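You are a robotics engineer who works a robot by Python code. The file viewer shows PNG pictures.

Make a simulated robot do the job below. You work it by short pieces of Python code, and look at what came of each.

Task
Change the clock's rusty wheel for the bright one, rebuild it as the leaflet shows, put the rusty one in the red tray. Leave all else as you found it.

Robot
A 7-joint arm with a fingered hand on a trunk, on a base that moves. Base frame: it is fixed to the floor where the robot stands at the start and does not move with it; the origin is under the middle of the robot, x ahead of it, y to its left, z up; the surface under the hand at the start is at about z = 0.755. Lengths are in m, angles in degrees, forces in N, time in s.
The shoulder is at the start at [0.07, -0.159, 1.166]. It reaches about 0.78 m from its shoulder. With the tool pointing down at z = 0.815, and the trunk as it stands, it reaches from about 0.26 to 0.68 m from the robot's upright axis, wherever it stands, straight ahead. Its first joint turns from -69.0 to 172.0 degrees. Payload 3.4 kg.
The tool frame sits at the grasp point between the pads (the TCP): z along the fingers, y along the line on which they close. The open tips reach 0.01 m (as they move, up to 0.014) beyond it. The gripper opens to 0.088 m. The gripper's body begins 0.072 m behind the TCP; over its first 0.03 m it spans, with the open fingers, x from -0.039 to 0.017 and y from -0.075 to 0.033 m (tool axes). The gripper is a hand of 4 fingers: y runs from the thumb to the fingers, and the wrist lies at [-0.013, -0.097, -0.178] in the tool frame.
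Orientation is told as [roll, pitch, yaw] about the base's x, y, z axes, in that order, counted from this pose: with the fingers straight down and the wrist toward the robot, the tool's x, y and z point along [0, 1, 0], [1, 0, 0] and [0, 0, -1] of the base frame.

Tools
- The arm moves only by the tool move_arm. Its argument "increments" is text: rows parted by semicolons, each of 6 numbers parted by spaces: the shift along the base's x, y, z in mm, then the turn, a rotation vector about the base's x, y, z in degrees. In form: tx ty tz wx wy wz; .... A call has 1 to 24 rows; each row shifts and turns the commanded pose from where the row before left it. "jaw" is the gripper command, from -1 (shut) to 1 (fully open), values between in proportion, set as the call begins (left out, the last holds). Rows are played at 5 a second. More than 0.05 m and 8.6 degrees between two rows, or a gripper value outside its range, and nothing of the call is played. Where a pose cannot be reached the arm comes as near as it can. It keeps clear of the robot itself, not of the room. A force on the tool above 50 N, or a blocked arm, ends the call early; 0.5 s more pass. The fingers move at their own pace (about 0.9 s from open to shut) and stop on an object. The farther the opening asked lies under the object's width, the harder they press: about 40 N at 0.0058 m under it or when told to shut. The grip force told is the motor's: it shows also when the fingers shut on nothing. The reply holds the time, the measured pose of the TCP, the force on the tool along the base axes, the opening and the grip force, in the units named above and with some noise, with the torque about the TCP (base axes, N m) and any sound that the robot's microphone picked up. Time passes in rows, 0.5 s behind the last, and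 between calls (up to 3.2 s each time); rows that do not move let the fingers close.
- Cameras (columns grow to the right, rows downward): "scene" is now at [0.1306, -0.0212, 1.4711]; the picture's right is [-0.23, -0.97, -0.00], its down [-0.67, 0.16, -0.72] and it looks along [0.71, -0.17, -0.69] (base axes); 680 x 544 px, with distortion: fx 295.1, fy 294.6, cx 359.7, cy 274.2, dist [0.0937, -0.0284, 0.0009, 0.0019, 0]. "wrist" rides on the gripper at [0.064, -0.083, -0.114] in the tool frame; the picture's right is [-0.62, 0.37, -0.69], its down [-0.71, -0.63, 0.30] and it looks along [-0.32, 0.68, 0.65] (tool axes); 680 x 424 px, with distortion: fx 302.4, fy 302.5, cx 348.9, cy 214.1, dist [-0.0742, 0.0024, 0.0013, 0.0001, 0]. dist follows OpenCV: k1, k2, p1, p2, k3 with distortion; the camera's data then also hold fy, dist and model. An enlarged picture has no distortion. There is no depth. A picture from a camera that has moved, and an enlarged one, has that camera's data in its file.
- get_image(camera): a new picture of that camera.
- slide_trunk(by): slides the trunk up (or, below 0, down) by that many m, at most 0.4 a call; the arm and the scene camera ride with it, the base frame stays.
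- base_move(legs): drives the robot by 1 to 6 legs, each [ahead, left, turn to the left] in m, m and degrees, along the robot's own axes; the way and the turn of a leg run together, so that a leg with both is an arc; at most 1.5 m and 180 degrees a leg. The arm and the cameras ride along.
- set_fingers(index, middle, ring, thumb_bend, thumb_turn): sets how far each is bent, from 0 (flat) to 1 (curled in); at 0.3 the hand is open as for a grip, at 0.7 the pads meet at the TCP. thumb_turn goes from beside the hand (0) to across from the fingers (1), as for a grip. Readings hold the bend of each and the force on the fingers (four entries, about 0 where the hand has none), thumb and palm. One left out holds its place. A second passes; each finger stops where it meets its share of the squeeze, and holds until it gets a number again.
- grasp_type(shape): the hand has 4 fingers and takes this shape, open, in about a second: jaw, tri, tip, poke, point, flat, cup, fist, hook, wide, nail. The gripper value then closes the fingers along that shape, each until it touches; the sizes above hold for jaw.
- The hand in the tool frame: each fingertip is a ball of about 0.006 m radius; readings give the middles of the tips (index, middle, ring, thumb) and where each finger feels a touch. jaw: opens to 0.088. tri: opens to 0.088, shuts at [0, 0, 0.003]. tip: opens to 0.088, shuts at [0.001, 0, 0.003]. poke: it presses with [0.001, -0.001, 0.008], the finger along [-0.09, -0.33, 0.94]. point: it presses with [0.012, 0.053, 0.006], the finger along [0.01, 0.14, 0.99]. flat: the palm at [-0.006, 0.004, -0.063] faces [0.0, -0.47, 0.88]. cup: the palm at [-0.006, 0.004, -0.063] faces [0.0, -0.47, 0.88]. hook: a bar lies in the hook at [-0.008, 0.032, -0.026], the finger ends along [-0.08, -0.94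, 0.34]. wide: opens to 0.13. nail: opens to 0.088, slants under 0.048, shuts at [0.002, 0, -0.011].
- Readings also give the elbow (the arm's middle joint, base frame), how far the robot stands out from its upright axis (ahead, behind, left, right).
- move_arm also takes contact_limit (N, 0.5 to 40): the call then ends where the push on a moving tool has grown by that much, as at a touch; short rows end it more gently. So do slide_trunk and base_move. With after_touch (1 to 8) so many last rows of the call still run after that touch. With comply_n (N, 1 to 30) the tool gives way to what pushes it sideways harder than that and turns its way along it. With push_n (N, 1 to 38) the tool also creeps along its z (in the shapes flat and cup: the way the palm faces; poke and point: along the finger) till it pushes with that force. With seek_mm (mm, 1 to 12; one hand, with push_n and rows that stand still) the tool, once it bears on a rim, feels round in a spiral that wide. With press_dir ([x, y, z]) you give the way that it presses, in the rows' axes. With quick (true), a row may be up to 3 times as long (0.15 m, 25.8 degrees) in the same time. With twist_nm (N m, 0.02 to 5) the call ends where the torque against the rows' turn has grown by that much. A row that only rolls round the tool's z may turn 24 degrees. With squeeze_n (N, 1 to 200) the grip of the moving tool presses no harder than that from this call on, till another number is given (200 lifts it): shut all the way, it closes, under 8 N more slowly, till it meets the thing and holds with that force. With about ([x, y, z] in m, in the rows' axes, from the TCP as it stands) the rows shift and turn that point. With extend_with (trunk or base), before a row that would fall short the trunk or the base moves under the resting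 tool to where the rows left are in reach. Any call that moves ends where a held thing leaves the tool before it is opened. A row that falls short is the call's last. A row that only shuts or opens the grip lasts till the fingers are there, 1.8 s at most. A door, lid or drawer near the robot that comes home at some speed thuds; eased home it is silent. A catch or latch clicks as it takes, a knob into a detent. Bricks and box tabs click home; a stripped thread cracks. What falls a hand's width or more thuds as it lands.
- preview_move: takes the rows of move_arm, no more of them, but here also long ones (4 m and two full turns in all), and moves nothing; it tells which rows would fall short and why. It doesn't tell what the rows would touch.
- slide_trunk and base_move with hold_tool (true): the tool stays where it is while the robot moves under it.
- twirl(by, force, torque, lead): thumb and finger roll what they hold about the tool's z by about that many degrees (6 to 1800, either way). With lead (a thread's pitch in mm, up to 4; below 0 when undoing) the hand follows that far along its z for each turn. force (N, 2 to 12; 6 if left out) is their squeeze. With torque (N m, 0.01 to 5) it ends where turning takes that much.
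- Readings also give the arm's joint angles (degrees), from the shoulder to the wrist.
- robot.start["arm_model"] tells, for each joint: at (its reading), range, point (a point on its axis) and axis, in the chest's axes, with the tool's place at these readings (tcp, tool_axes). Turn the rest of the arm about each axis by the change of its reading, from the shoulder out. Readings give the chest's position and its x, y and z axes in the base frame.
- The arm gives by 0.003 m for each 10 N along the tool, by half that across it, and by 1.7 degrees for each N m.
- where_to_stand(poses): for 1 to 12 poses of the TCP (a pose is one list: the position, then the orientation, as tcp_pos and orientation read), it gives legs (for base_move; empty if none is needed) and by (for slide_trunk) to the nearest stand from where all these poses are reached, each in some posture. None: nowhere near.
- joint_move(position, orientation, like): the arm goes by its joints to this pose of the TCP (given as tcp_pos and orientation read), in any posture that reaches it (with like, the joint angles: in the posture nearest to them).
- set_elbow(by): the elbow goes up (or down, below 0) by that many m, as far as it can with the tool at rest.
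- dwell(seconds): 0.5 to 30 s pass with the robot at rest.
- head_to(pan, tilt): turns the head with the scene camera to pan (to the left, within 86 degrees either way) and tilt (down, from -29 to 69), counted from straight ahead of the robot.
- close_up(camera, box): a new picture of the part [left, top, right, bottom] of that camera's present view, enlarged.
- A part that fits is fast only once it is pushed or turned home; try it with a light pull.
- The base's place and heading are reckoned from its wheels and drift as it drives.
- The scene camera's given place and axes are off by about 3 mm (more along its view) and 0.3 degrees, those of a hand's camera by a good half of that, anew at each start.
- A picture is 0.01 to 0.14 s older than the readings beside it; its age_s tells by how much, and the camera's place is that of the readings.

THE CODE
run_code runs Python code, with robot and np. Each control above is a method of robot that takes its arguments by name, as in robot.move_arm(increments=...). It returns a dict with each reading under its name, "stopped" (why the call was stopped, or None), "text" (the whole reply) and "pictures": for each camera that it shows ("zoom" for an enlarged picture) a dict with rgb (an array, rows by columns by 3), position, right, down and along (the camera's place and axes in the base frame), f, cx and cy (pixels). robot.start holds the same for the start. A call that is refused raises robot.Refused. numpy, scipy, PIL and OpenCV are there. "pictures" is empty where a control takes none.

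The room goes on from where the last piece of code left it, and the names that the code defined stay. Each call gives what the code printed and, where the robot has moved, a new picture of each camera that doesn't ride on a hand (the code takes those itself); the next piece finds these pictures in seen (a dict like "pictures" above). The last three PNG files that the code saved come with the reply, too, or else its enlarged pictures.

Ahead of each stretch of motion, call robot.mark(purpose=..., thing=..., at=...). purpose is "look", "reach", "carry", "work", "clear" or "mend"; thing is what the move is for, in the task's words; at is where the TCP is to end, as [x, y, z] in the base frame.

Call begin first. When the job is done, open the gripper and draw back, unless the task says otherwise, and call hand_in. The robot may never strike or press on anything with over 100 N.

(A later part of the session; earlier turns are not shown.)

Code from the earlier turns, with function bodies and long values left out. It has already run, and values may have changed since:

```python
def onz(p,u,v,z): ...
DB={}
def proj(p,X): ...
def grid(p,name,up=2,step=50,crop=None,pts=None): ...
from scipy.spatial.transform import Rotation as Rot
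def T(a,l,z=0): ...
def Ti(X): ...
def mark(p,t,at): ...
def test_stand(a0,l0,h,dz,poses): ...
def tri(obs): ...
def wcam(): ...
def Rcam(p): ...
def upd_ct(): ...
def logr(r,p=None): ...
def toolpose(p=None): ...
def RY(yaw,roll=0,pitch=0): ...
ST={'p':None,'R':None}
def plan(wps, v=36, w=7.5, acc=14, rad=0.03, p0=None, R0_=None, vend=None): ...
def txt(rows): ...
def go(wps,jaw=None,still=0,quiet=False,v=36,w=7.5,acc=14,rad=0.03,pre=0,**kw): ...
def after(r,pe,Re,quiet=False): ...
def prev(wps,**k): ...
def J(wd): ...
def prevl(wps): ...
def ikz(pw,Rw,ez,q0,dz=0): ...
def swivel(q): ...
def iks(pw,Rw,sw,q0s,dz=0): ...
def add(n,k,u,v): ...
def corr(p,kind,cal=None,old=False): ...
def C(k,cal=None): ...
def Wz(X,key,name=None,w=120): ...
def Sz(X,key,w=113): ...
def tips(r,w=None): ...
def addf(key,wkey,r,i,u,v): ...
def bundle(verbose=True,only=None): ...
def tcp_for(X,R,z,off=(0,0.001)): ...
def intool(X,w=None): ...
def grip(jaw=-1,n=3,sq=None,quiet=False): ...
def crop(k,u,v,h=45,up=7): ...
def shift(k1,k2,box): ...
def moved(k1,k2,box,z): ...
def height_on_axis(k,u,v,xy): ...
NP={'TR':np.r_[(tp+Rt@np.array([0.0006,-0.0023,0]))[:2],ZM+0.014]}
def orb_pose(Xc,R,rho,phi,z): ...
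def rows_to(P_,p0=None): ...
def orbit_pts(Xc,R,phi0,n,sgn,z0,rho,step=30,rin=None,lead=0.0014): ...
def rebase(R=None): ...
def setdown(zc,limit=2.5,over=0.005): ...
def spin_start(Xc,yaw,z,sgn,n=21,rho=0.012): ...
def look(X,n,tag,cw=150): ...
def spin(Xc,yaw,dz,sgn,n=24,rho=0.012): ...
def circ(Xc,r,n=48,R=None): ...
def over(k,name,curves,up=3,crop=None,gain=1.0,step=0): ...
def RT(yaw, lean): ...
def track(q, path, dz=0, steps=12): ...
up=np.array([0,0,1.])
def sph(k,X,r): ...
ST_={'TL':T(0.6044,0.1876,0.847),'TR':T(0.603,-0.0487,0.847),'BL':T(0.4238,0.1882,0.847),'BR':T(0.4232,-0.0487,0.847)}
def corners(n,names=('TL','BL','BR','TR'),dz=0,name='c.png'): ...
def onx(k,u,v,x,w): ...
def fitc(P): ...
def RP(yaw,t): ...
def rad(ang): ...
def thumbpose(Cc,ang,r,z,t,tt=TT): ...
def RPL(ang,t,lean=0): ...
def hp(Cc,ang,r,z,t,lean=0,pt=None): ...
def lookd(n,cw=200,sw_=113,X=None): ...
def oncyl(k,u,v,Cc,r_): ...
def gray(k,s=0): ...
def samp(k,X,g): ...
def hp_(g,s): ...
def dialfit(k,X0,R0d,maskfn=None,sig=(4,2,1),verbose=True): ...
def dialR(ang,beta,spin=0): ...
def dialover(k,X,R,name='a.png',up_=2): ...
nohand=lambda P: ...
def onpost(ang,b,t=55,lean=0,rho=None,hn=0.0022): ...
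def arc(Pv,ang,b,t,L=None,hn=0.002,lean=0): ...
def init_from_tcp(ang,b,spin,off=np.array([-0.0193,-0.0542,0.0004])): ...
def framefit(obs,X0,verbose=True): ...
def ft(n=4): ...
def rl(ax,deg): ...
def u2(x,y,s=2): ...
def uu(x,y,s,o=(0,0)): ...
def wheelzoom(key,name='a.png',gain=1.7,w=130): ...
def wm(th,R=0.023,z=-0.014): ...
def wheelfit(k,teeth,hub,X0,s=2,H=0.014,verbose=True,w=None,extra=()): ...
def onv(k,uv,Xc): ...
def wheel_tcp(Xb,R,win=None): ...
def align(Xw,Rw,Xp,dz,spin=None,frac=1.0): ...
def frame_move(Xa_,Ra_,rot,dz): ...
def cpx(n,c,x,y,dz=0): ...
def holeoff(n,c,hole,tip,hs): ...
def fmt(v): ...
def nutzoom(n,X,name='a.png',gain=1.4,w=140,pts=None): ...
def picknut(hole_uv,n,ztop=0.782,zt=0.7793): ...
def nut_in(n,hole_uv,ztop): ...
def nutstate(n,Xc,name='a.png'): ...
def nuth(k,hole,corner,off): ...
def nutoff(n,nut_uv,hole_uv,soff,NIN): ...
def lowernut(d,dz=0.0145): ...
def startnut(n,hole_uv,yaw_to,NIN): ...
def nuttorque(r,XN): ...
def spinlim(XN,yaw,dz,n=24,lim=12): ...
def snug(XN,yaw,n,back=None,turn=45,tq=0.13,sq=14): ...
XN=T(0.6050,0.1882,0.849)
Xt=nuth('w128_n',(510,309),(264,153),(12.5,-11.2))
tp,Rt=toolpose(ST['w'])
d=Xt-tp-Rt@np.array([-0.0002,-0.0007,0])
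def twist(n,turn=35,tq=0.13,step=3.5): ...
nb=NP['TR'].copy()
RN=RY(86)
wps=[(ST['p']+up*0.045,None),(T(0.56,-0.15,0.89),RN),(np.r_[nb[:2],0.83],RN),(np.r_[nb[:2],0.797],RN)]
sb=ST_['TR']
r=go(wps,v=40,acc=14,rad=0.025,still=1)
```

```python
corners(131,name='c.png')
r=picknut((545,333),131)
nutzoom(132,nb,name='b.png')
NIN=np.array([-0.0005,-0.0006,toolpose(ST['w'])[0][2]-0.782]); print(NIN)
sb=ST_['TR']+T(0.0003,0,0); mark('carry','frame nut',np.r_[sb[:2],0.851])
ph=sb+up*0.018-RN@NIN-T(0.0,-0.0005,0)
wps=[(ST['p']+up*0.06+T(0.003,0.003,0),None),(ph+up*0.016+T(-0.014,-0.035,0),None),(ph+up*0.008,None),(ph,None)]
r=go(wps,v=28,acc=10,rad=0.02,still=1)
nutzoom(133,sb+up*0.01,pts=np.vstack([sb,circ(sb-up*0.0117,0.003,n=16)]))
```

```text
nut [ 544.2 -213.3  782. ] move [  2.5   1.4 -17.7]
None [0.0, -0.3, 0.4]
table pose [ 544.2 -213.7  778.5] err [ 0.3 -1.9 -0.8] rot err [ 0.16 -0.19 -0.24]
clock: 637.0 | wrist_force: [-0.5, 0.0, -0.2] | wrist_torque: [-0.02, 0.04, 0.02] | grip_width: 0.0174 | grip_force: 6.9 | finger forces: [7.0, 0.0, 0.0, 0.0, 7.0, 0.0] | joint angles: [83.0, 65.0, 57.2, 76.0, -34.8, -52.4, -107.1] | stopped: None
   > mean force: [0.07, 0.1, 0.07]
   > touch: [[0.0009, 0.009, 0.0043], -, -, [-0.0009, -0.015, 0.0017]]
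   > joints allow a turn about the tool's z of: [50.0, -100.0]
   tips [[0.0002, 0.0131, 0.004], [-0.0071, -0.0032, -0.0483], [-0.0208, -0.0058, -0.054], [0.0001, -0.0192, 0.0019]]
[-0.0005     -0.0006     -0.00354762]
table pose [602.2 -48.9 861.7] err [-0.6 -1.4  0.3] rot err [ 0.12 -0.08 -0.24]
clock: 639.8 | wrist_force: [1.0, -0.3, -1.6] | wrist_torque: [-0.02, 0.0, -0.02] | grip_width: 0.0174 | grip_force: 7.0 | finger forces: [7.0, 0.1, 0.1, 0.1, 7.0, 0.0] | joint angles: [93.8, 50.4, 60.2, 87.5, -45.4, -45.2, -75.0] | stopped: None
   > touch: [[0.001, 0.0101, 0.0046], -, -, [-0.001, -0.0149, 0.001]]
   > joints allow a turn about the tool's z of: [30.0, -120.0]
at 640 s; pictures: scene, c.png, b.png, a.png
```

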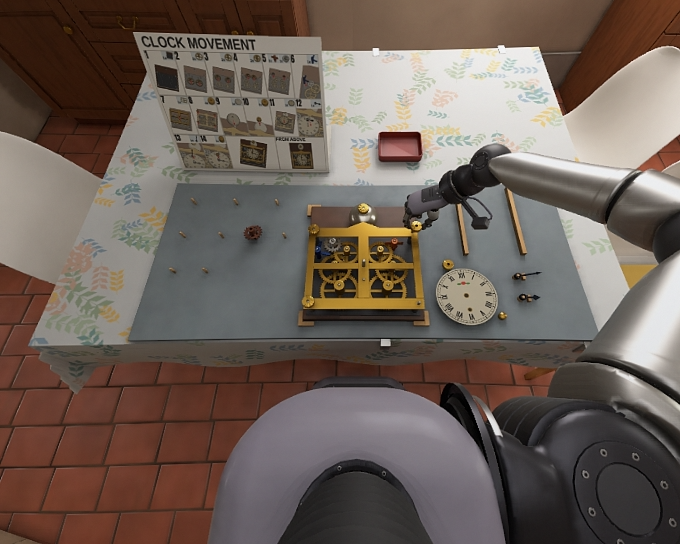

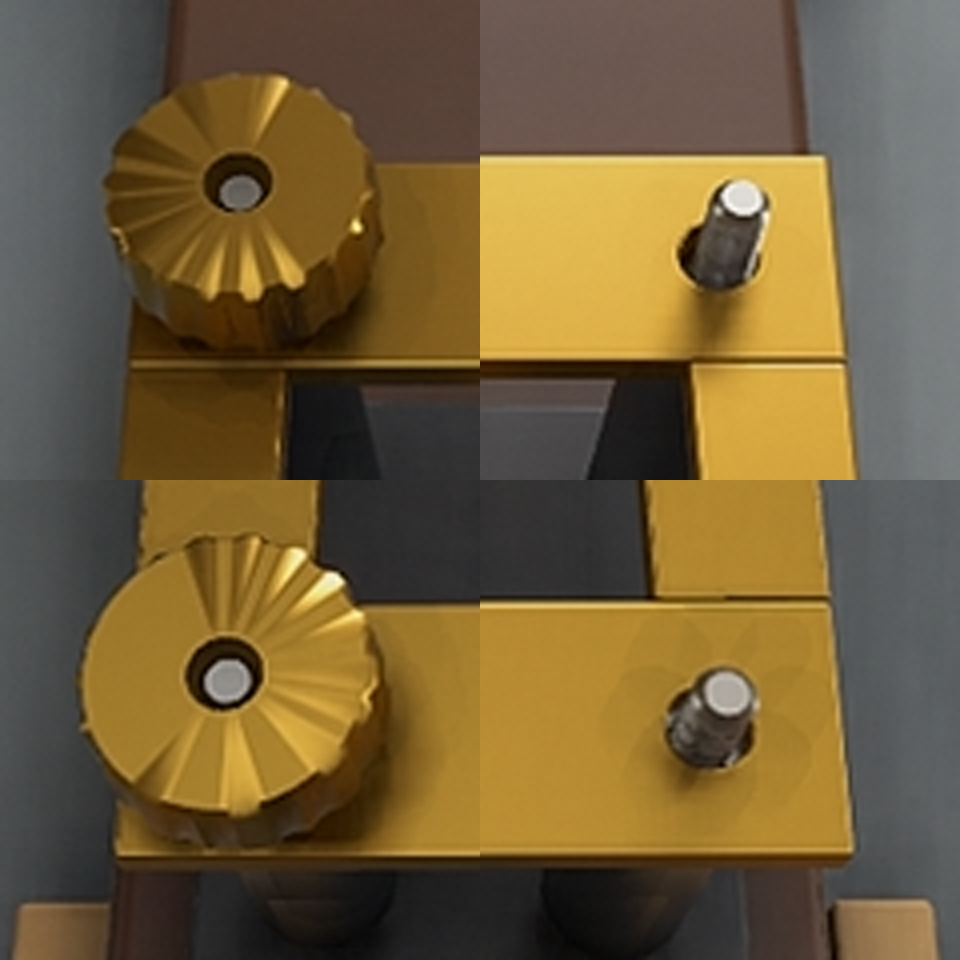

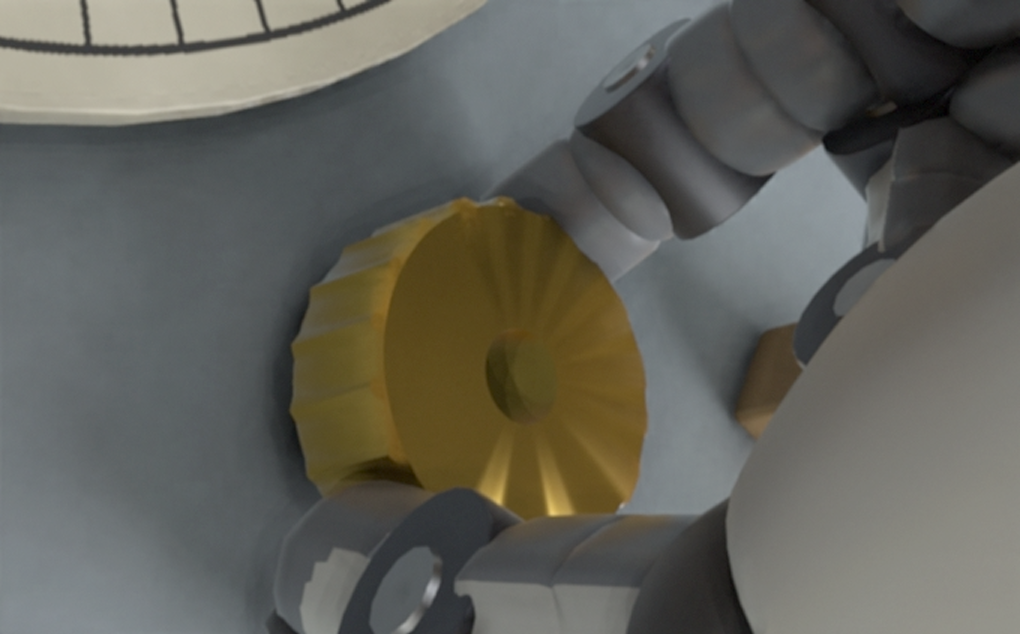

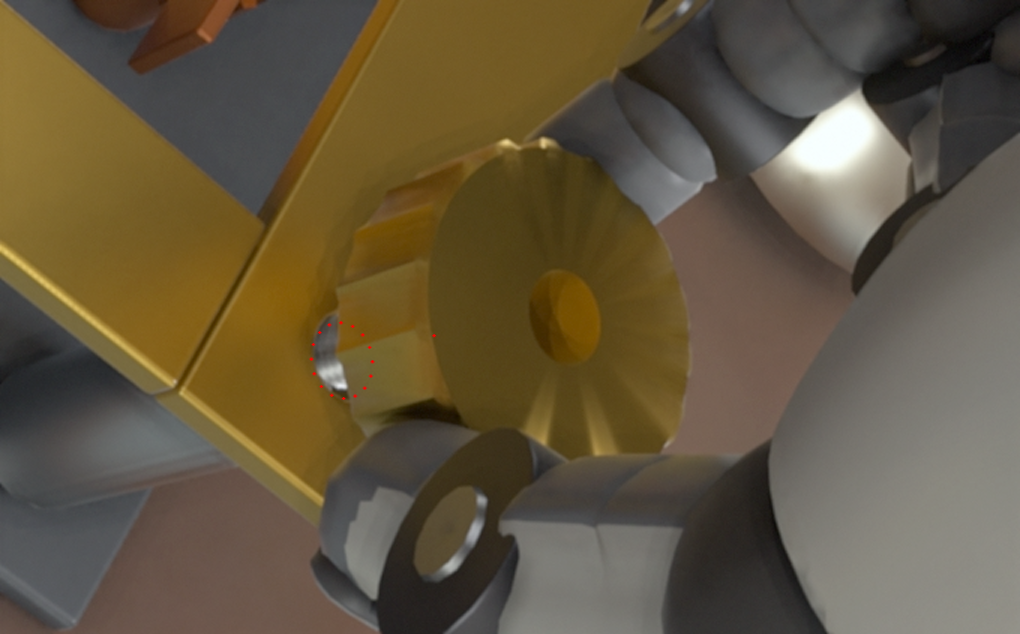

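```python
holeoff(131,'TR',(720,257),(742,198),(-11.7,)); holeoff(131,'BR',(711,727),(728,692),(-11.7,))
NIN=nut_in(132,(522,375),0.782)
d,Xs=nutoff(133,(565,316),(351,352),(-0.3,0.0),NIN)
Sz(sb,'s133_n'); u,v=proj(C('s133_n'),sb)[0]; o=(int(u)-80,int(v)-90); grid(DB['s133_n'],'b.png',up=5,step=0,crop=(o[0],o[1],o[0]+160,o[1]+150))
```

```text
TR tip-ST [ 0.  -0.3  0. ] [(-11.7, [0.6, 0.2])]
BR tip-ST [0.2 1.  0. ] [(-11.7, [0.7, -0.7])]
nut top in tool [ 0.18 -3.03 -3.56]
nut [601.8 -52.  865.3] hole [603.7 -47.6 835.3] stud [603.4 -47.6 835.3] move [1.7 4.3 0. ]
at 640 s; pictures: a.png, b.png
```

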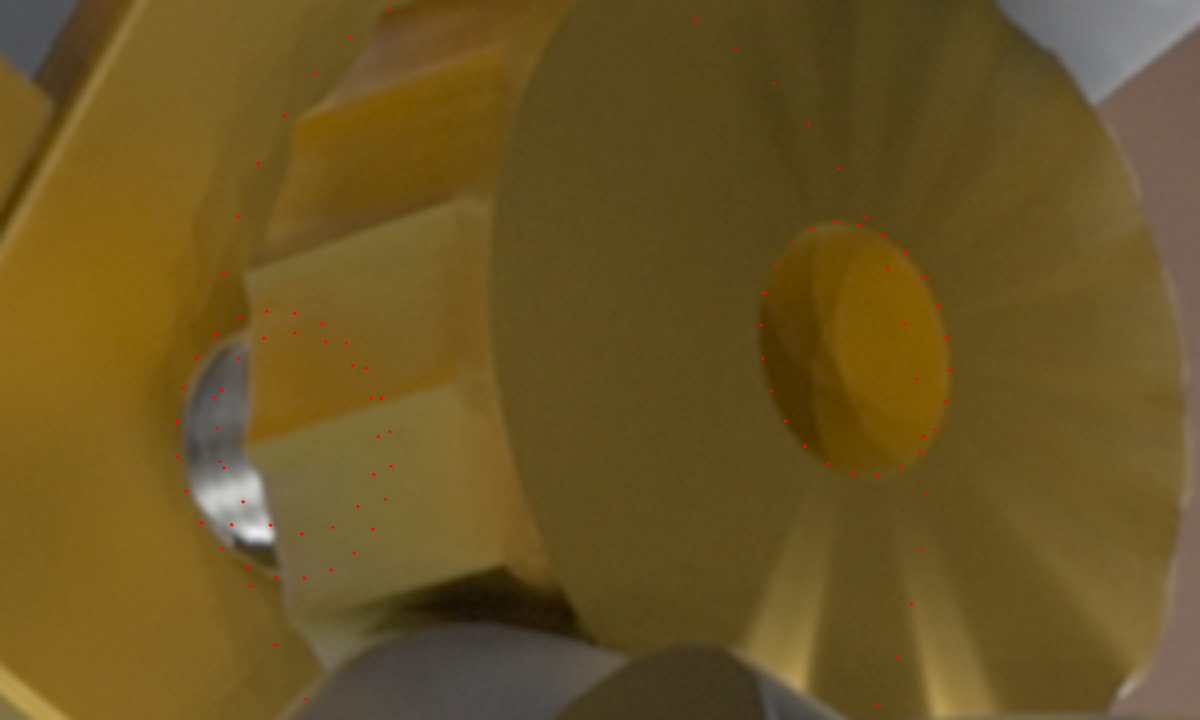

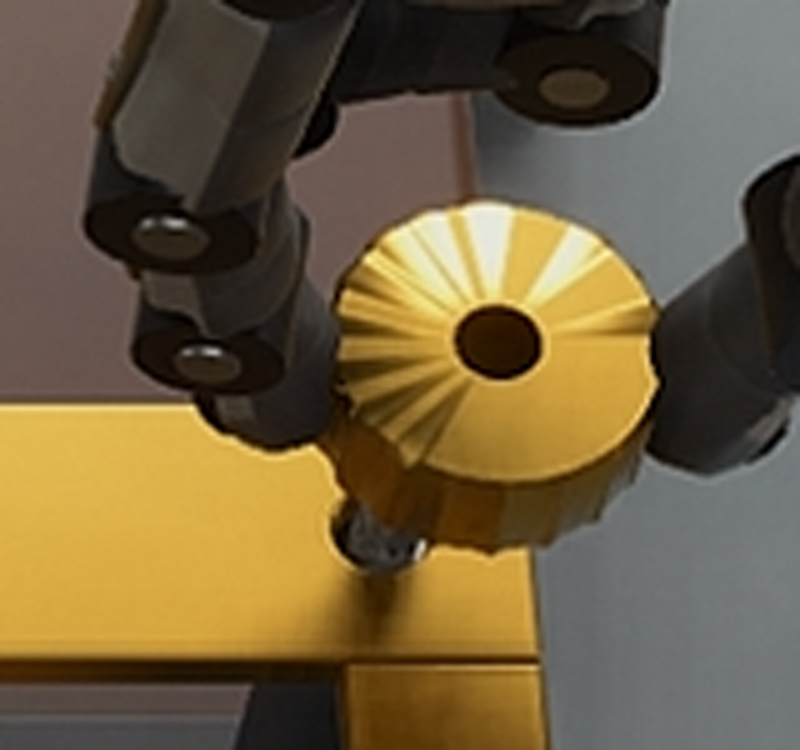

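```python
a=onz(C('s133_n'),*uu(499,342,5,o),0.8653); b=onz(C('s133_n'),*uu(381,527,5,o),0.8353)+T(-0.0006,-0.0002,0); ds=b-a; ds[2]=0; print((Ti(ds)*1000).round(1))
d=d+T(-0.0001,-0.0003,0)
if np.linalg.norm(ds-d)<0.0015:
    dd=(d+ds)/2; p=ST['p']+dd
    r=go([(p-up*0.001,None),(p-up*0.0155,None)],v=2.4,acc=1.5,still=1,contact_limit=3,rad=0.0007); print(r.get('touch')); nutzoom(134,sb+up*0.004)
```

```text
[1.8 3.7 0. ]
table pose [604.1 -45.2 851. ] err [-0.4 -1.5  5. ] rot err [ 0.3  -0.09 -0.27]
clock: 642.2 | wrist_force: [-1.1, 0.4, 0.0] | wrist_torque: [0.01, -0.01, 0.01] | grip_width: 0.0174 | grip_force: 6.7 | finger forces: [6.8, 0.0, 0.1, 0.0, 7.6, 0.0] | joint angles: [92.2, 48.9, 60.2, 86.0, -44.7, -44.2, -76.1] | stopped: stopped in row 10: the force on the tool changed by as much as was asked; the commanded pose now lies on the row's line, as far along as the tool got
   > touch: [[0.0008, 0.0088, 0.0037], -, -, [0.0006, -0.0146, 0.0018]]
   > joints allow a turn about the tool's z of: [100.0, -120.0]
   > stopped in row 10: the force on the tool changed by as much as was asked; the commanded pose now lies on the row's line, as far along as the tool got
[[0.0008, 0.0088, 0.0037], None, None, [0.0006, -0.0146, 0.0018]]
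at 642 s; pictures: scene, a.png
```

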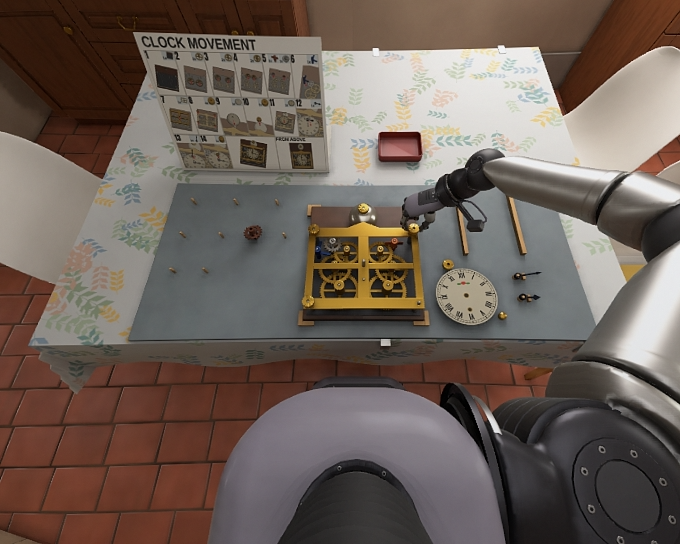

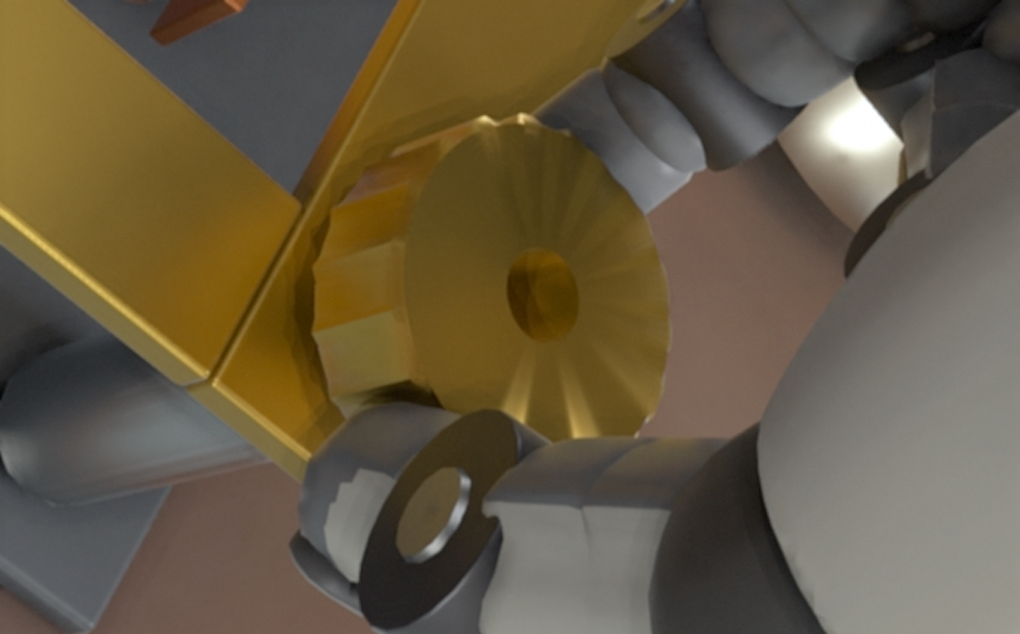

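```python
nuth('w134_n',(543,295),(213,378),(11.2,10.5))
YN=61
XN=startnut(134,(543,295),YN,NIN*[1,1,0.85])
nutstate(135,XN,'a.png')
r=spin_start(XN,YN,0.8515,-1)
r=spin(XN,YN,-0.001,-1)
nutstate(136,XN,'b.png')
```

```text
w134_n axis [603.4 -48.6 835.3] nut top [602.85 -48.13 853.73]
[602.7 -48.3 854. ]
table pose [605.8 -46.7 850.5] err [ 0.6 -0.6 -0.1] rot err [0.29 0.14 0.36]
clock: 643.7 | wrist_force: [-1.2, 1.5, -1.1] | wrist_torque: [0.02, 0.0, 0.03] | grip_width: 0.017 | grip_force: 7.0 | finger forces: [7.6, 0.1, 0.1, 0.0, 6.9, 0.0] | joint angles: [103.0, 50.5, 45.3, 97.6, -53.3, -22.1, -45.3] | stopped: None
   > touch: [[0.0, 0.0087, 0.0039], -, -, [-0.0006, -0.0151, 0.0021]]
   > joints allow a turn about the tool's z of: [70.0, -150.0]
table pose [588.  -74.6 850.9] err [-0.   0.8  0.4] rot err [-0.07  0.01  0.37]
clock: 650.7 | wrist_force: [0.3, 1.1, -0.7] | wrist_torque: [-0.03, 0.04, 0.03] | grip_width: 0.0719 | grip_force: 0.1 | finger forces: [1.0, 0.0, 0.0, 0.1, 0.0, 0.1] | joint angles: [104.7, 56.9, 44.0, 101.2, -56.0, -23.8, -46.8] | stopped: None
   > touch: [[-0.0021, 0.0425, 0.0002], -, -, -]
   > joints allow a turn about the tool's z of: [10.0, -150.0]
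table pose [586.7 -73.9 849. ] err [-1.3  1.5 -0.5] rot err [-0.08 -0.08  0.36]
clock: 656.2 | wrist_force: [0.4, 1.5, 0.0] | wrist_torque: [0.0, 0.01, 0.02] | grip_width: 0.0713 | grip_force: 0.1 | finger forces: [1.4, 0.1, 0.0, 0.1, 0.0, 0.0] | joint angles: [104.5, 57.2, 44.5, 101.4, -56.8, -24.1, -46.1] | stopped: None
   > touch: [[-0.0021, 0.0417, 0.0003], -, -, -]
   > joints allow a turn about the tool's z of: [10.0, -150.0]
at 656 s; pictures: scene, a.png, b.png
```

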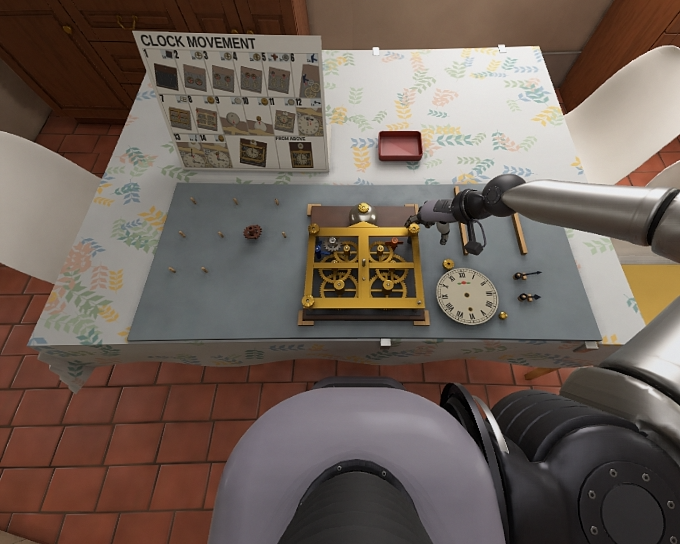

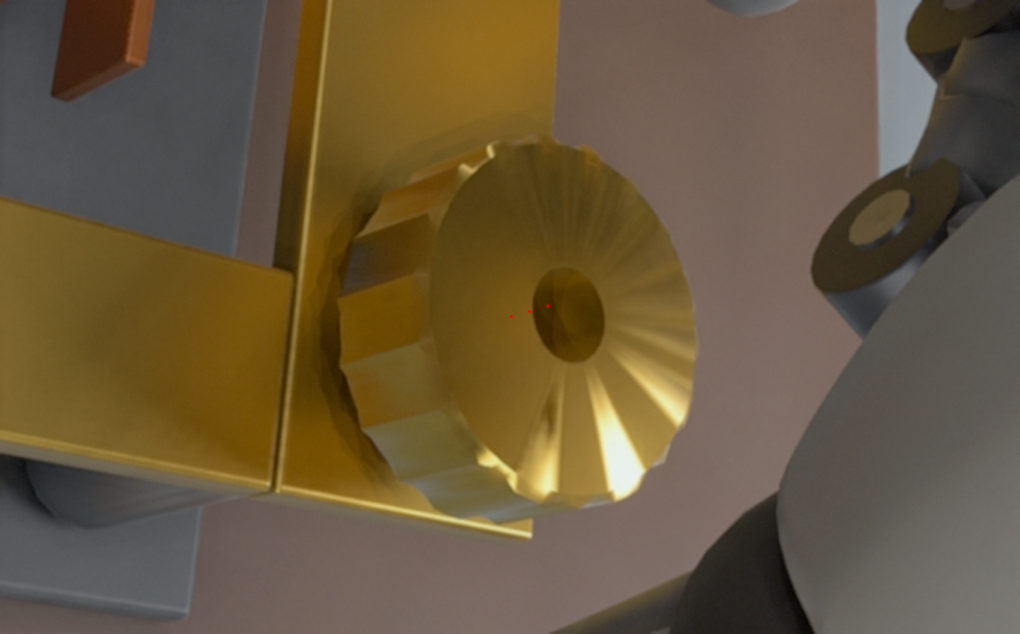

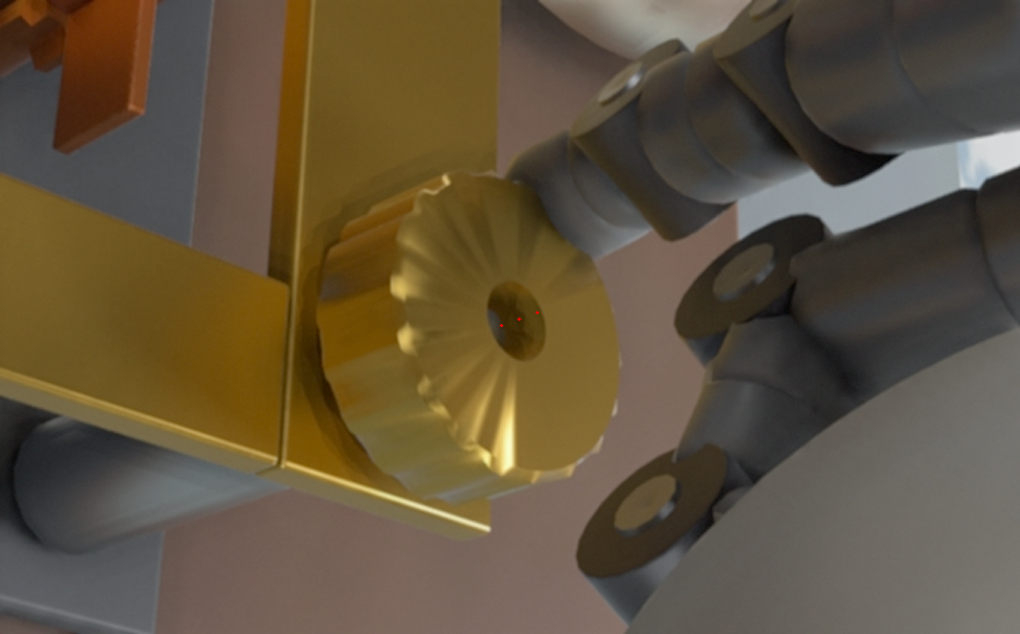

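```python
nuth('w135_n',(569,315),(278,487),(11.2,10.5)); nuth('w136_n',(516,320),(283,463),(11.2,10.5))
r=spinlim(XN,YN,-0.001)
nutstate(137,XN,'a.png')
```

```text
w135_n axis [604.9 -49.4 835.3] nut top [604.53 -48.63 853.19]
w136_n axis [603.3 -49.1 835.3] nut top [602.82 -48.26 850.54]
table pose [586.8 -72.2 848.7] err [-1.2  3.2  0.2] rot err [ 0.07 -0.19  0.47]
clock: 662.8 | wrist_force: [1.8, 3.0, 1.2] | wrist_torque: [0.03, -0.01, 0.07] | grip_width: 0.0735 | grip_force: 0.1 | finger forces: [3.5, 0.0, 0.0, 0.0, 0.0, 0.1] | joint angles: [102.6, 57.6, 46.4, 101.1, -58.5, -24.3, -45.4] | stopped: None
   > touch: [[0.0004, 0.0414, 0.0013], -, -, -]
   > joints allow a turn about the tool's z of: [10.0, -150.0]
contact phi 75 F [-1.2 -3.3 -1.2] torque on nut 0.004
at 663 s; pictures: scene, a.png
```

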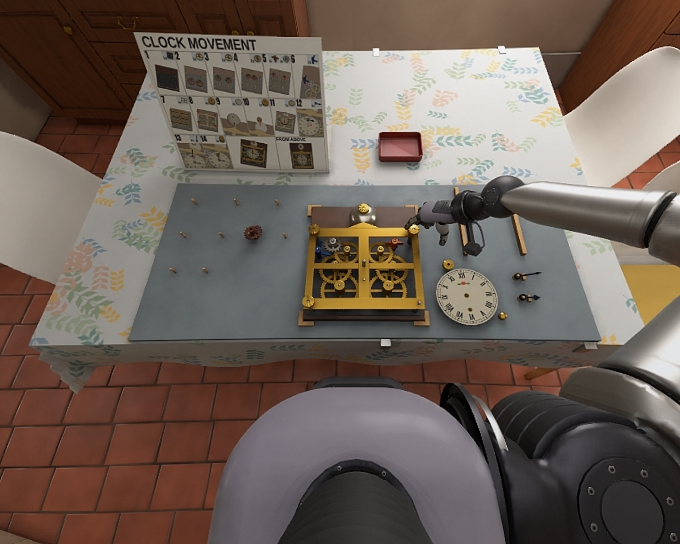

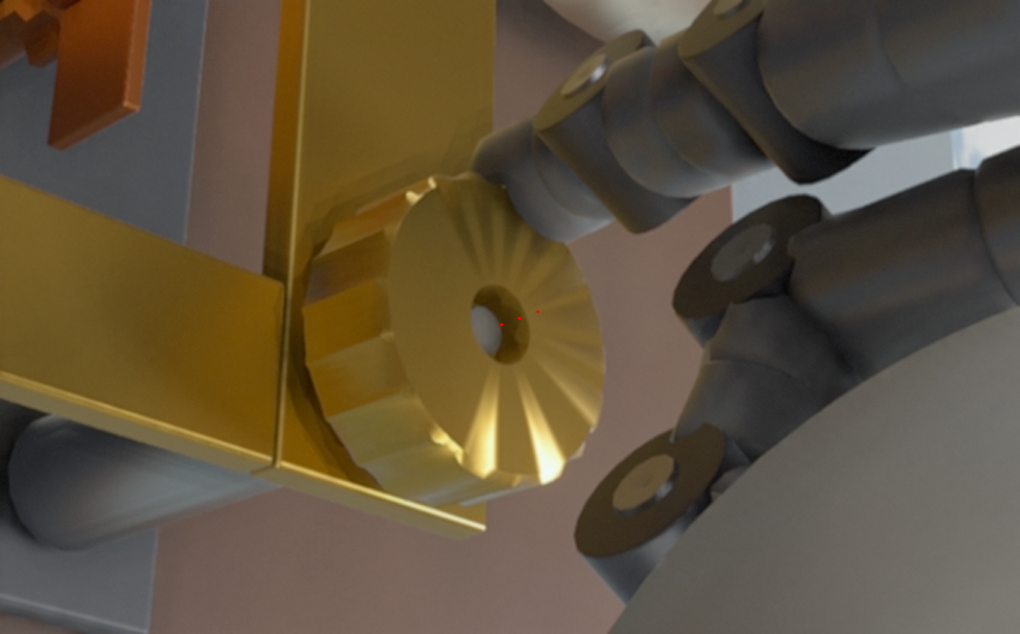

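```python
Xt=nuth('w137_n',(500,324),(279,463),(11.2,10.5))
def topinch(Xt,yaw,n,z=0.8468):
    R=RY(yaw); pc=np.r_[Xt[:2],z]-R@np.array([-0.0002,-0.0007,0])
    r=go([(pc-ERR,R)],v=12,acc=8,quiet=True); tp,Rt=toolpose(ST['w']); print('at',(Ti(tp)*1000).round(1),'nut in tool',intool(Xt)); return r
ERR=T(-0.0005,0.0006,0)
r=topinch(Xt,YN,138)
if np.abs(intool(Xt)[0])<1.6:
    r=grip(-1,3,14); nutzoom(138,Xt,name='a.png')
    r=twist(139,turn=49); nutzoom(139,Xt,name='b.png')
```

```text
w137_n axis [603.  -49.2 835.3] nut top [602.52 -48.36 849.03]
at [601.2 -47.6 847.1] nut in tool [-1.55 -0.07 -1.92]
table pose [603.2 -47.  846.8] err [ 0.1  1.2 -0. ] rot err [ 0.02 -0.14  0.28]
clock: 667.7 | wrist_force: [3.7, -0.4, -0.8] | wrist_torque: [-0.02, -0.07, -0.02] | grip_width: 0.0183 | grip_force: 14.1 | finger forces: [13.1, 0.0, 0.1, 0.1, 12.6, 0.1] | joint angles: [101.6, 51.3, 46.8, 98.2, -57.6, -22.3, -42.3] | stopped: None
   > mean force: [0.67, 0.03, 0.05]
   > touch: [[0.0047, 0.011, 0.0043], -, -, [-0.001, -0.0131, 0.0024]]
   > joints allow a turn about the tool's z of: [10.0, -150.0]
   tips [[0.0053, 0.0126, 0.0038], [-0.0074, -0.0027, -0.0475], [-0.022, -0.0061, -0.0531], [-0.0014, -0.0167, 0.0023]]
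table pose [602.9 -45.9 845.8] err [-0.3  2.3 -1. ] rot err [-0.06 -0.28  0.26]
clock: 672.8 | wrist_force: [0.4, 2.0, 0.0] | wrist_torque: [0.02, -0.01, 0.14] | grip_width: 0.0172 | grip_force: 13.8 | finger forces: [14.6, 0.0, 0.0, 0.0, 13.1, 0.0] | joint angles: [124.7, 0.7, -0.3, 113.7, -17.0, 26.6, 4.7] | stopped: None
   > touch: [[0.0003, 0.0119, 0.0035], -, -, [-0.0002, -0.0133, 0.0014]]
   > joints allow a turn about the tool's z of: [30.0, -30.0]
hand turned [  0.1  -0.1 -49. ]
at 673 s; pictures: scene, a.png, b.png
```

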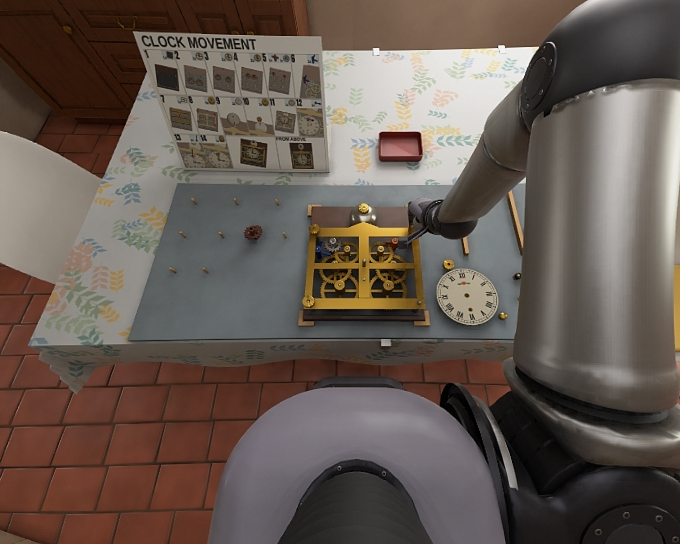

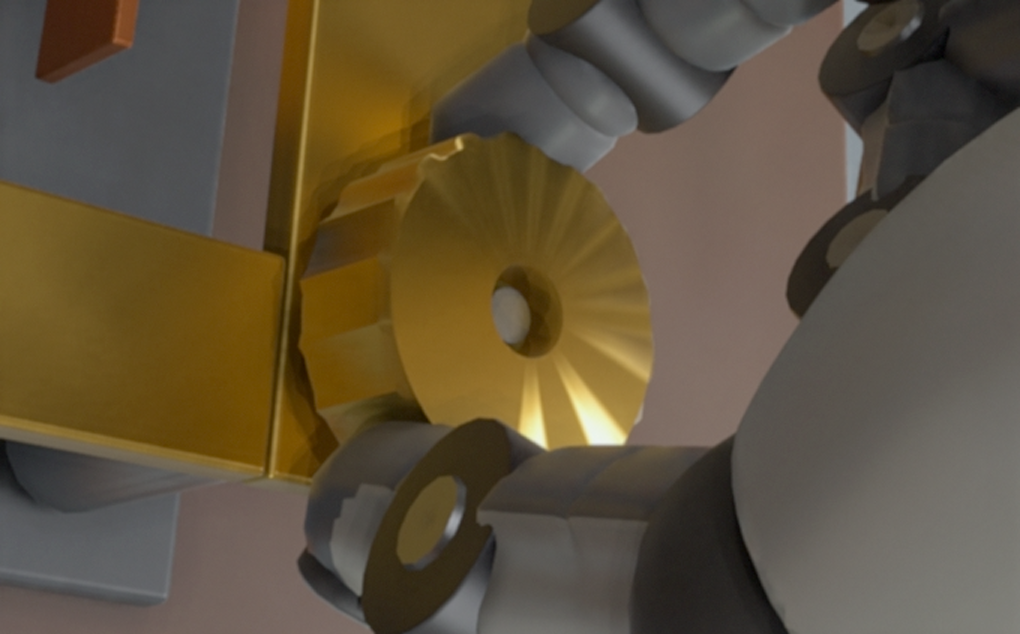

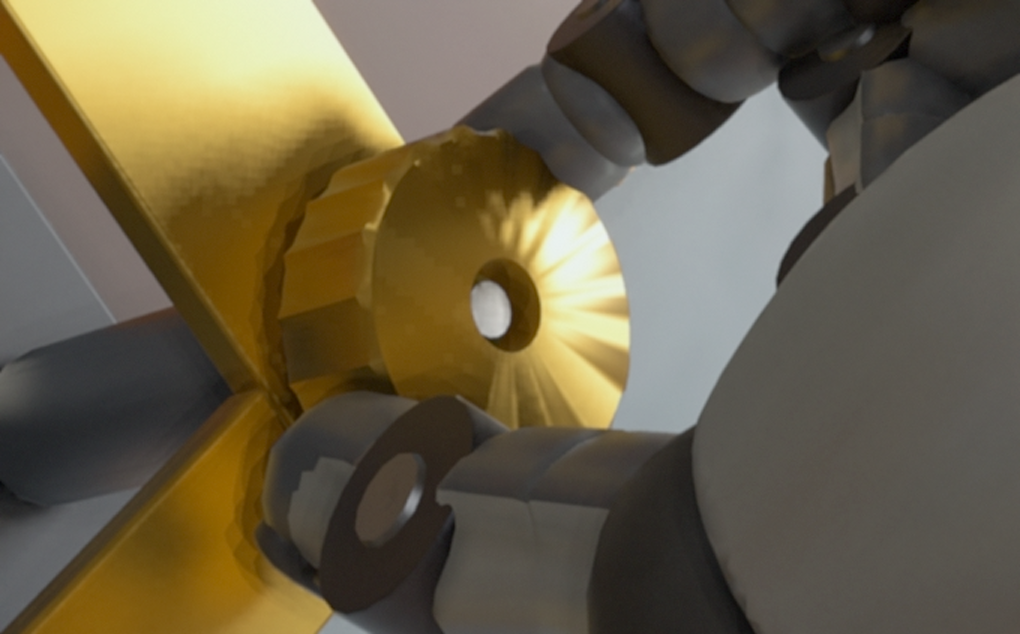

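```python
r=twist(140,turn=12,tq=0.05,step=2); nutzoom(140,Xt,name='b.png'); r=ft(2)
```

```text
table pose [603.9 -45.3 845.6] err [ 0.7  2.9 -1.2] rot err [-0.03 -0.32  0.35]
clock: 674.6 | wrist_force: [3.5, 0.8, -0.2] | wrist_torque: [-0.01, -0.03, 0.18] | grip_width: 0.0167 | grip_force: 14.0 | finger forces: [15.7, 0.0, 0.0, 0.0, 12.8, 0.0] | joint angles: [125.0, -7.0, -1.1, 114.8, -2.4, 27.2, 8.9] | stopped: None
   > touch: [[-0.0015, 0.0113, 0.0044], -, -, [-0.0012, -0.0123, 0.0022]]
   > joints allow a turn about the tool's z of: [10.0, -40.0]
hand turned [  0.1  -0.  -11.9]
F(table) [ 2.88  1.73 -0.06] sd [0.14 0.08 0.05] Q(table) [ 0.002 -0.01   0.18 ] sd [0.03 0.   0.01]
at 676 s; pictures: scene, b.png
```

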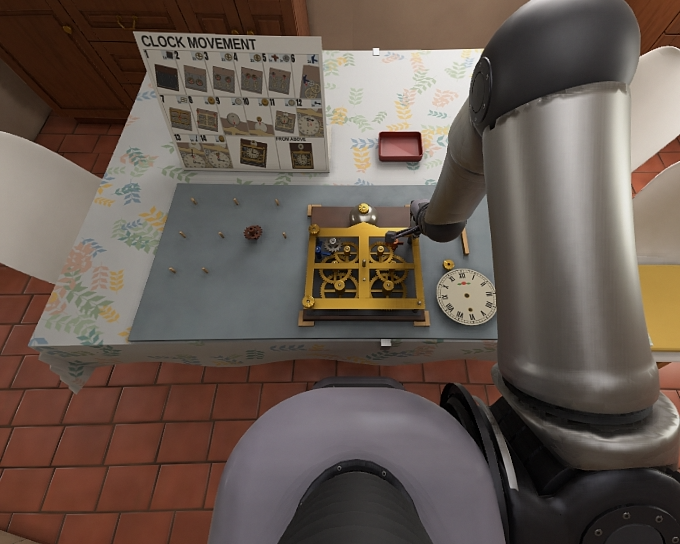

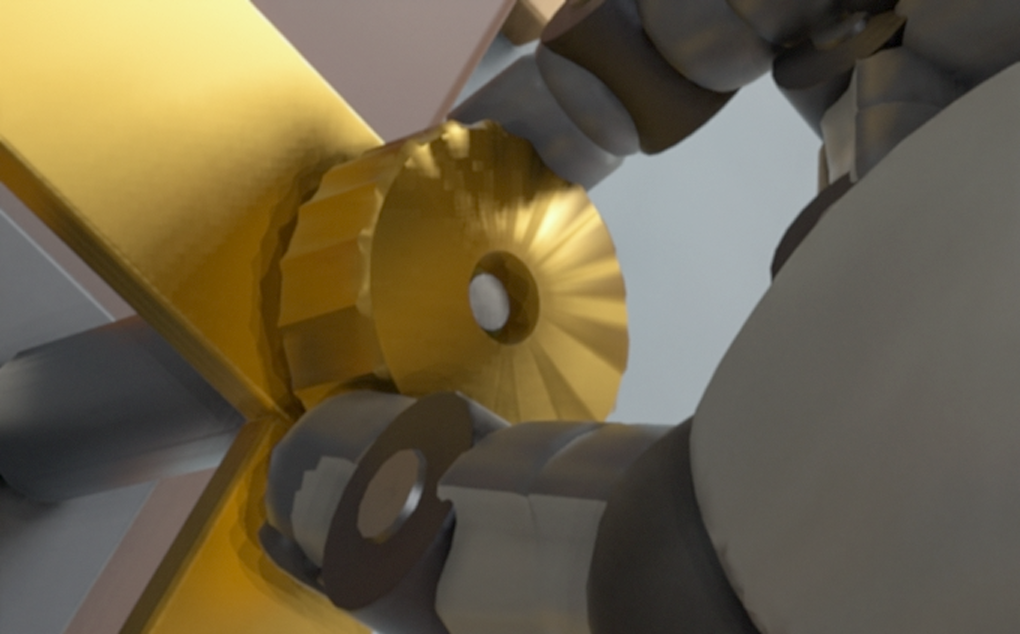

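```python
nb=NP['BR'].copy(); RN=RY(88); sb=ST_['BR']+T(0.0002,0.0008,0)
wps=[(ST['p']+up*0.03,None),(np.r_[nb[:2],0.86]+T(0.01,0.005,0),RY(75)),(np.r_[nb[:2],0.797],RN)]
rest=[(np.r_[nb[:2],0.779],RN),(sb+up*0.03,RN),(sb+up*0.003,RN),(sb+up*0.003,RY(63)),(sb+up*0.003,RY(15))]
print(prevl(wps+rest))
for o_ in track(np.array(ST['last']['joint angles']),[(a,ST['R'] if b is None else b) for a,b in wps+rest]): print(o_)
```

```text
would fall short: row 8 (row 8: joint 4 at its end (1 is at the shoulder); short by 0.002 m and 24.0 degrees; the last pose is in reach with the trunk moved by -0.35 m; with extend_with the robot looks for a place from which the rows are in reach)
(array([132.,  -6.,  -1., 118.,  -3.,  23.,   9.]), np.float64(0.0), -5)
(array([109.,  67.,  42.,  99., -44., -40., -76.]), np.float64(0.0), 64)
(array([ 94.,  61.,  48.,  89., -37., -44., -97.]), np.float64(0.0), 59)
(array([  90.,   60.,   49.,   86.,  -35.,  -43., -100.]), np.float64(0.0), 58)
(array([123.,  76.,  29., 132., -71., -36., -55.]), np.float64(0.0), 71)
(array([117.,  72.,  29., 130., -71., -30., -57.]), np.float64(0.0), 67)
(array([ 119.,   81.,   25.,  138., -113.,  -26.,   -4.]), np.float64(0.0), 72)
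(array([ 108.,   70.,   30.,  143., -163.,  -48.,   87.]), np.float64(26.6), 68)
at 676 s; pictures: scene
```

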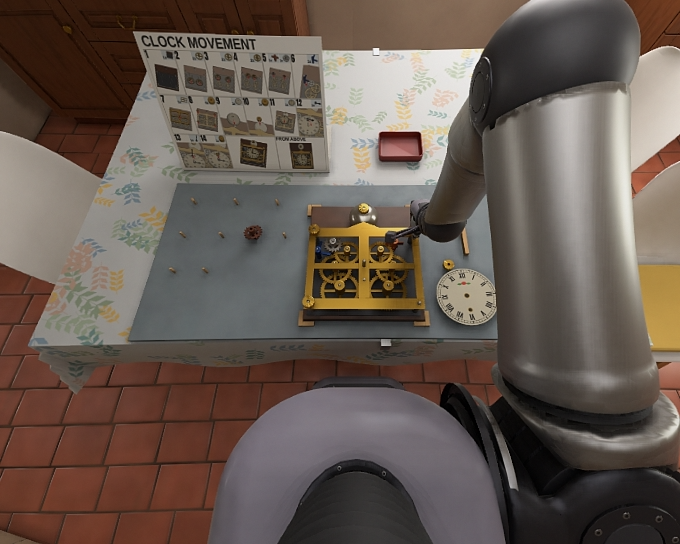

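```python
rest=[(np.r_[nb[:2],0.779],RN),(sb+up*0.03,RY(110)),(sb+up*0.003,RY(110)),(sb+up*0.003,RY(85)),(sb+up*0.003+T(-0.015,-0.04,0),RY(85)),(sb,RY(105)),(sb,RY(80)),(sb,RY(55))]
t=prevl(wps+rest); print(t)
if t.startswith('every'):
    mark('clear','frame nut',wps[0][0])
    r=grip(J(0.042),1,quiet=True)
    mark('reach','frame nut',np.r_[nb[:2],0.779])
    wps[-1]=(wps[-1][0]+T(0.0003,0.0012,0),RN)
    r=go(wps,v=36,acc=14,rad=0.02,still=1)
    nutzoom(141,nb,pts=np.vstack([circ(nb,0.0125),nb,tips(r)]))
```

```text
every row is in reach
table pose [ 542.4 -137.5  796.4] err [-3.   1.8 -0.6] rot err [ 0.3  -0.18  0.3 ]
clock: 680.7 | wrist_force: [0.3, 0.3, 0.7] | wrist_torque: [-0.02, 0.01, 0.02] | grip_width: 0.0422 | grip_force: 0.2 | finger forces: [0.0, 0.1, 0.1, 0.1, 0.0, 0.1] | joint angles: [89.6, 61.7, 52.6, 88.4, -39.4, -44.3, -96.3] | stopped: None
   > joints allow a turn about the tool's z of: [360.0, -120.0]
at 681 s; pictures: scene, a.png
```

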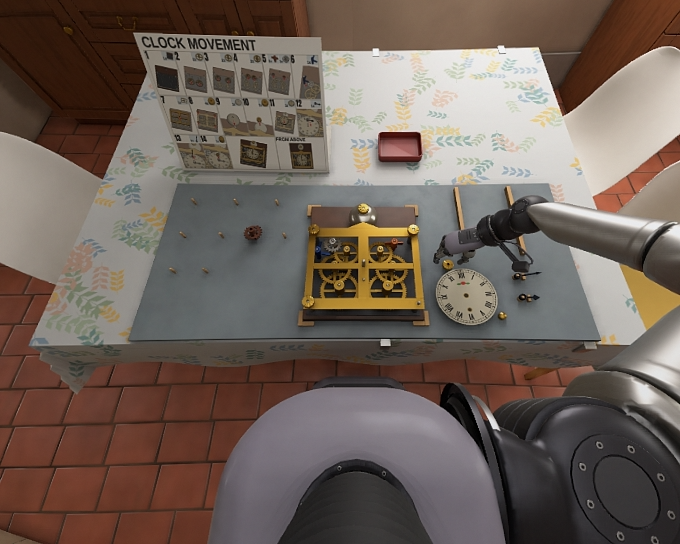

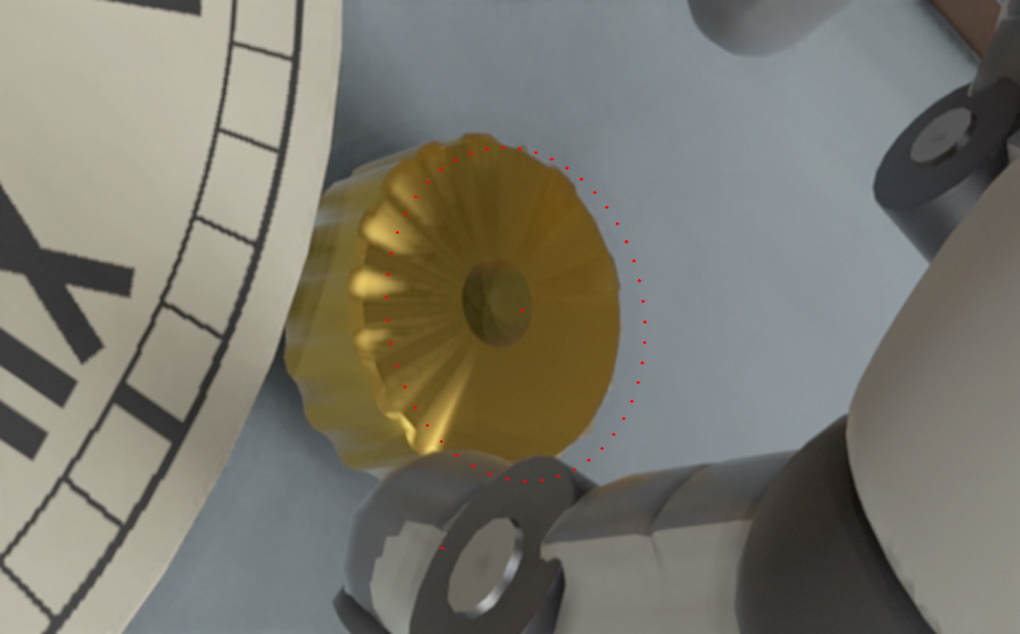

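```python
corners(141,name='c.png')
r=picknut((497,303),141,zt=0.7797)
nutzoom(142,nb,name='b.png')
NIN=np.array([-0.0003,-0.0015,toolpose(ST['w'])[0][2]-0.782]); print(NIN)
err=toolpose(ST['w'])[0]-ST['p']; err[2]=0
R110=RY(110); mark('carry','frame nut',np.r_[sb[:2],0.851])
ph=sb+up*0.018-R110@NIN-err
wps=[(ST['p']+up*0.06+T(-0.003,0.003,0),None),(ph+up*0.016+T(0.025,-0.025,0),R110),(ph+up*0.008,None),(ph,None)]
r=go(wps,v=28,acc=10,rad=0.02,still=1)
nutzoom(143,sb+up*0.01,pts=np.vstack([sb,circ(sb-up*0.0117,0.003,n=16)]))
```

```text
nut [ 542.9 -141.5  782. ] move [  0.2  -4.  -16.7]
None [-0.2, -0.3, -0.2]
table pose [ 544.5 -142.   779.8] err [-1.1  1.2 -0.5] rot err [ 0.15 -0.28  0.21]
clock: 684.3 | wrist_force: [0.6, -0.3, 0.7] | wrist_torque: [0.0, -0.04, -0.01] | grip_width: 0.0191 | grip_force: 7.2 | finger forces: [6.0, 0.1, 0.0, 0.1, 6.1, 0.0] | joint angles: [86.4, 60.3, 53.4, 85.3, -37.4, -43.9, -99.5] | stopped: None
   > mean force: [0.06, -0.23, 0.13]
   > touch: [[0.0002, 0.012, 0.0034], -, -, [-0.0009, -0.0125, 0.0033]]
   > joints allow a turn about the tool's z of: [360.0, -120.0]
   tips [[-0.0001, 0.0142, 0.0027], [-0.0071, -0.0024, -0.0473], [-0.0206, -0.0065, -0.0528], [-0.0004, -0.018, 0.0025]]
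[-0.0003     -0.0015     -0.00223844]
table pose [422.6 -45.1 862.8] err [-1.1  2.7  0.1] rot err [0.16 0.16 0.18]
clock: 687.7 | wrist_force: [0.0, 0.5, -0.4] | wrist_torque: [0.04, -0.01, -0.03] | grip_width: 0.0188 | grip_force: 6.7 | finger forces: [5.7, 0.0, 0.1, 0.0, 5.7, 0.0] | joint angles: [105.1, 68.3, 45.7, 123.5, -60.5, -46.6, -79.8] | stopped: None
   > touch: [[0.001, 0.0119, 0.0039], -, -, [-0.0008, -0.013, 0.0021]]
   > joints allow a turn about the tool's z of: [60.0, -200.0]
at 688 s; pictures: scene, c.png, b.png, a.png
```

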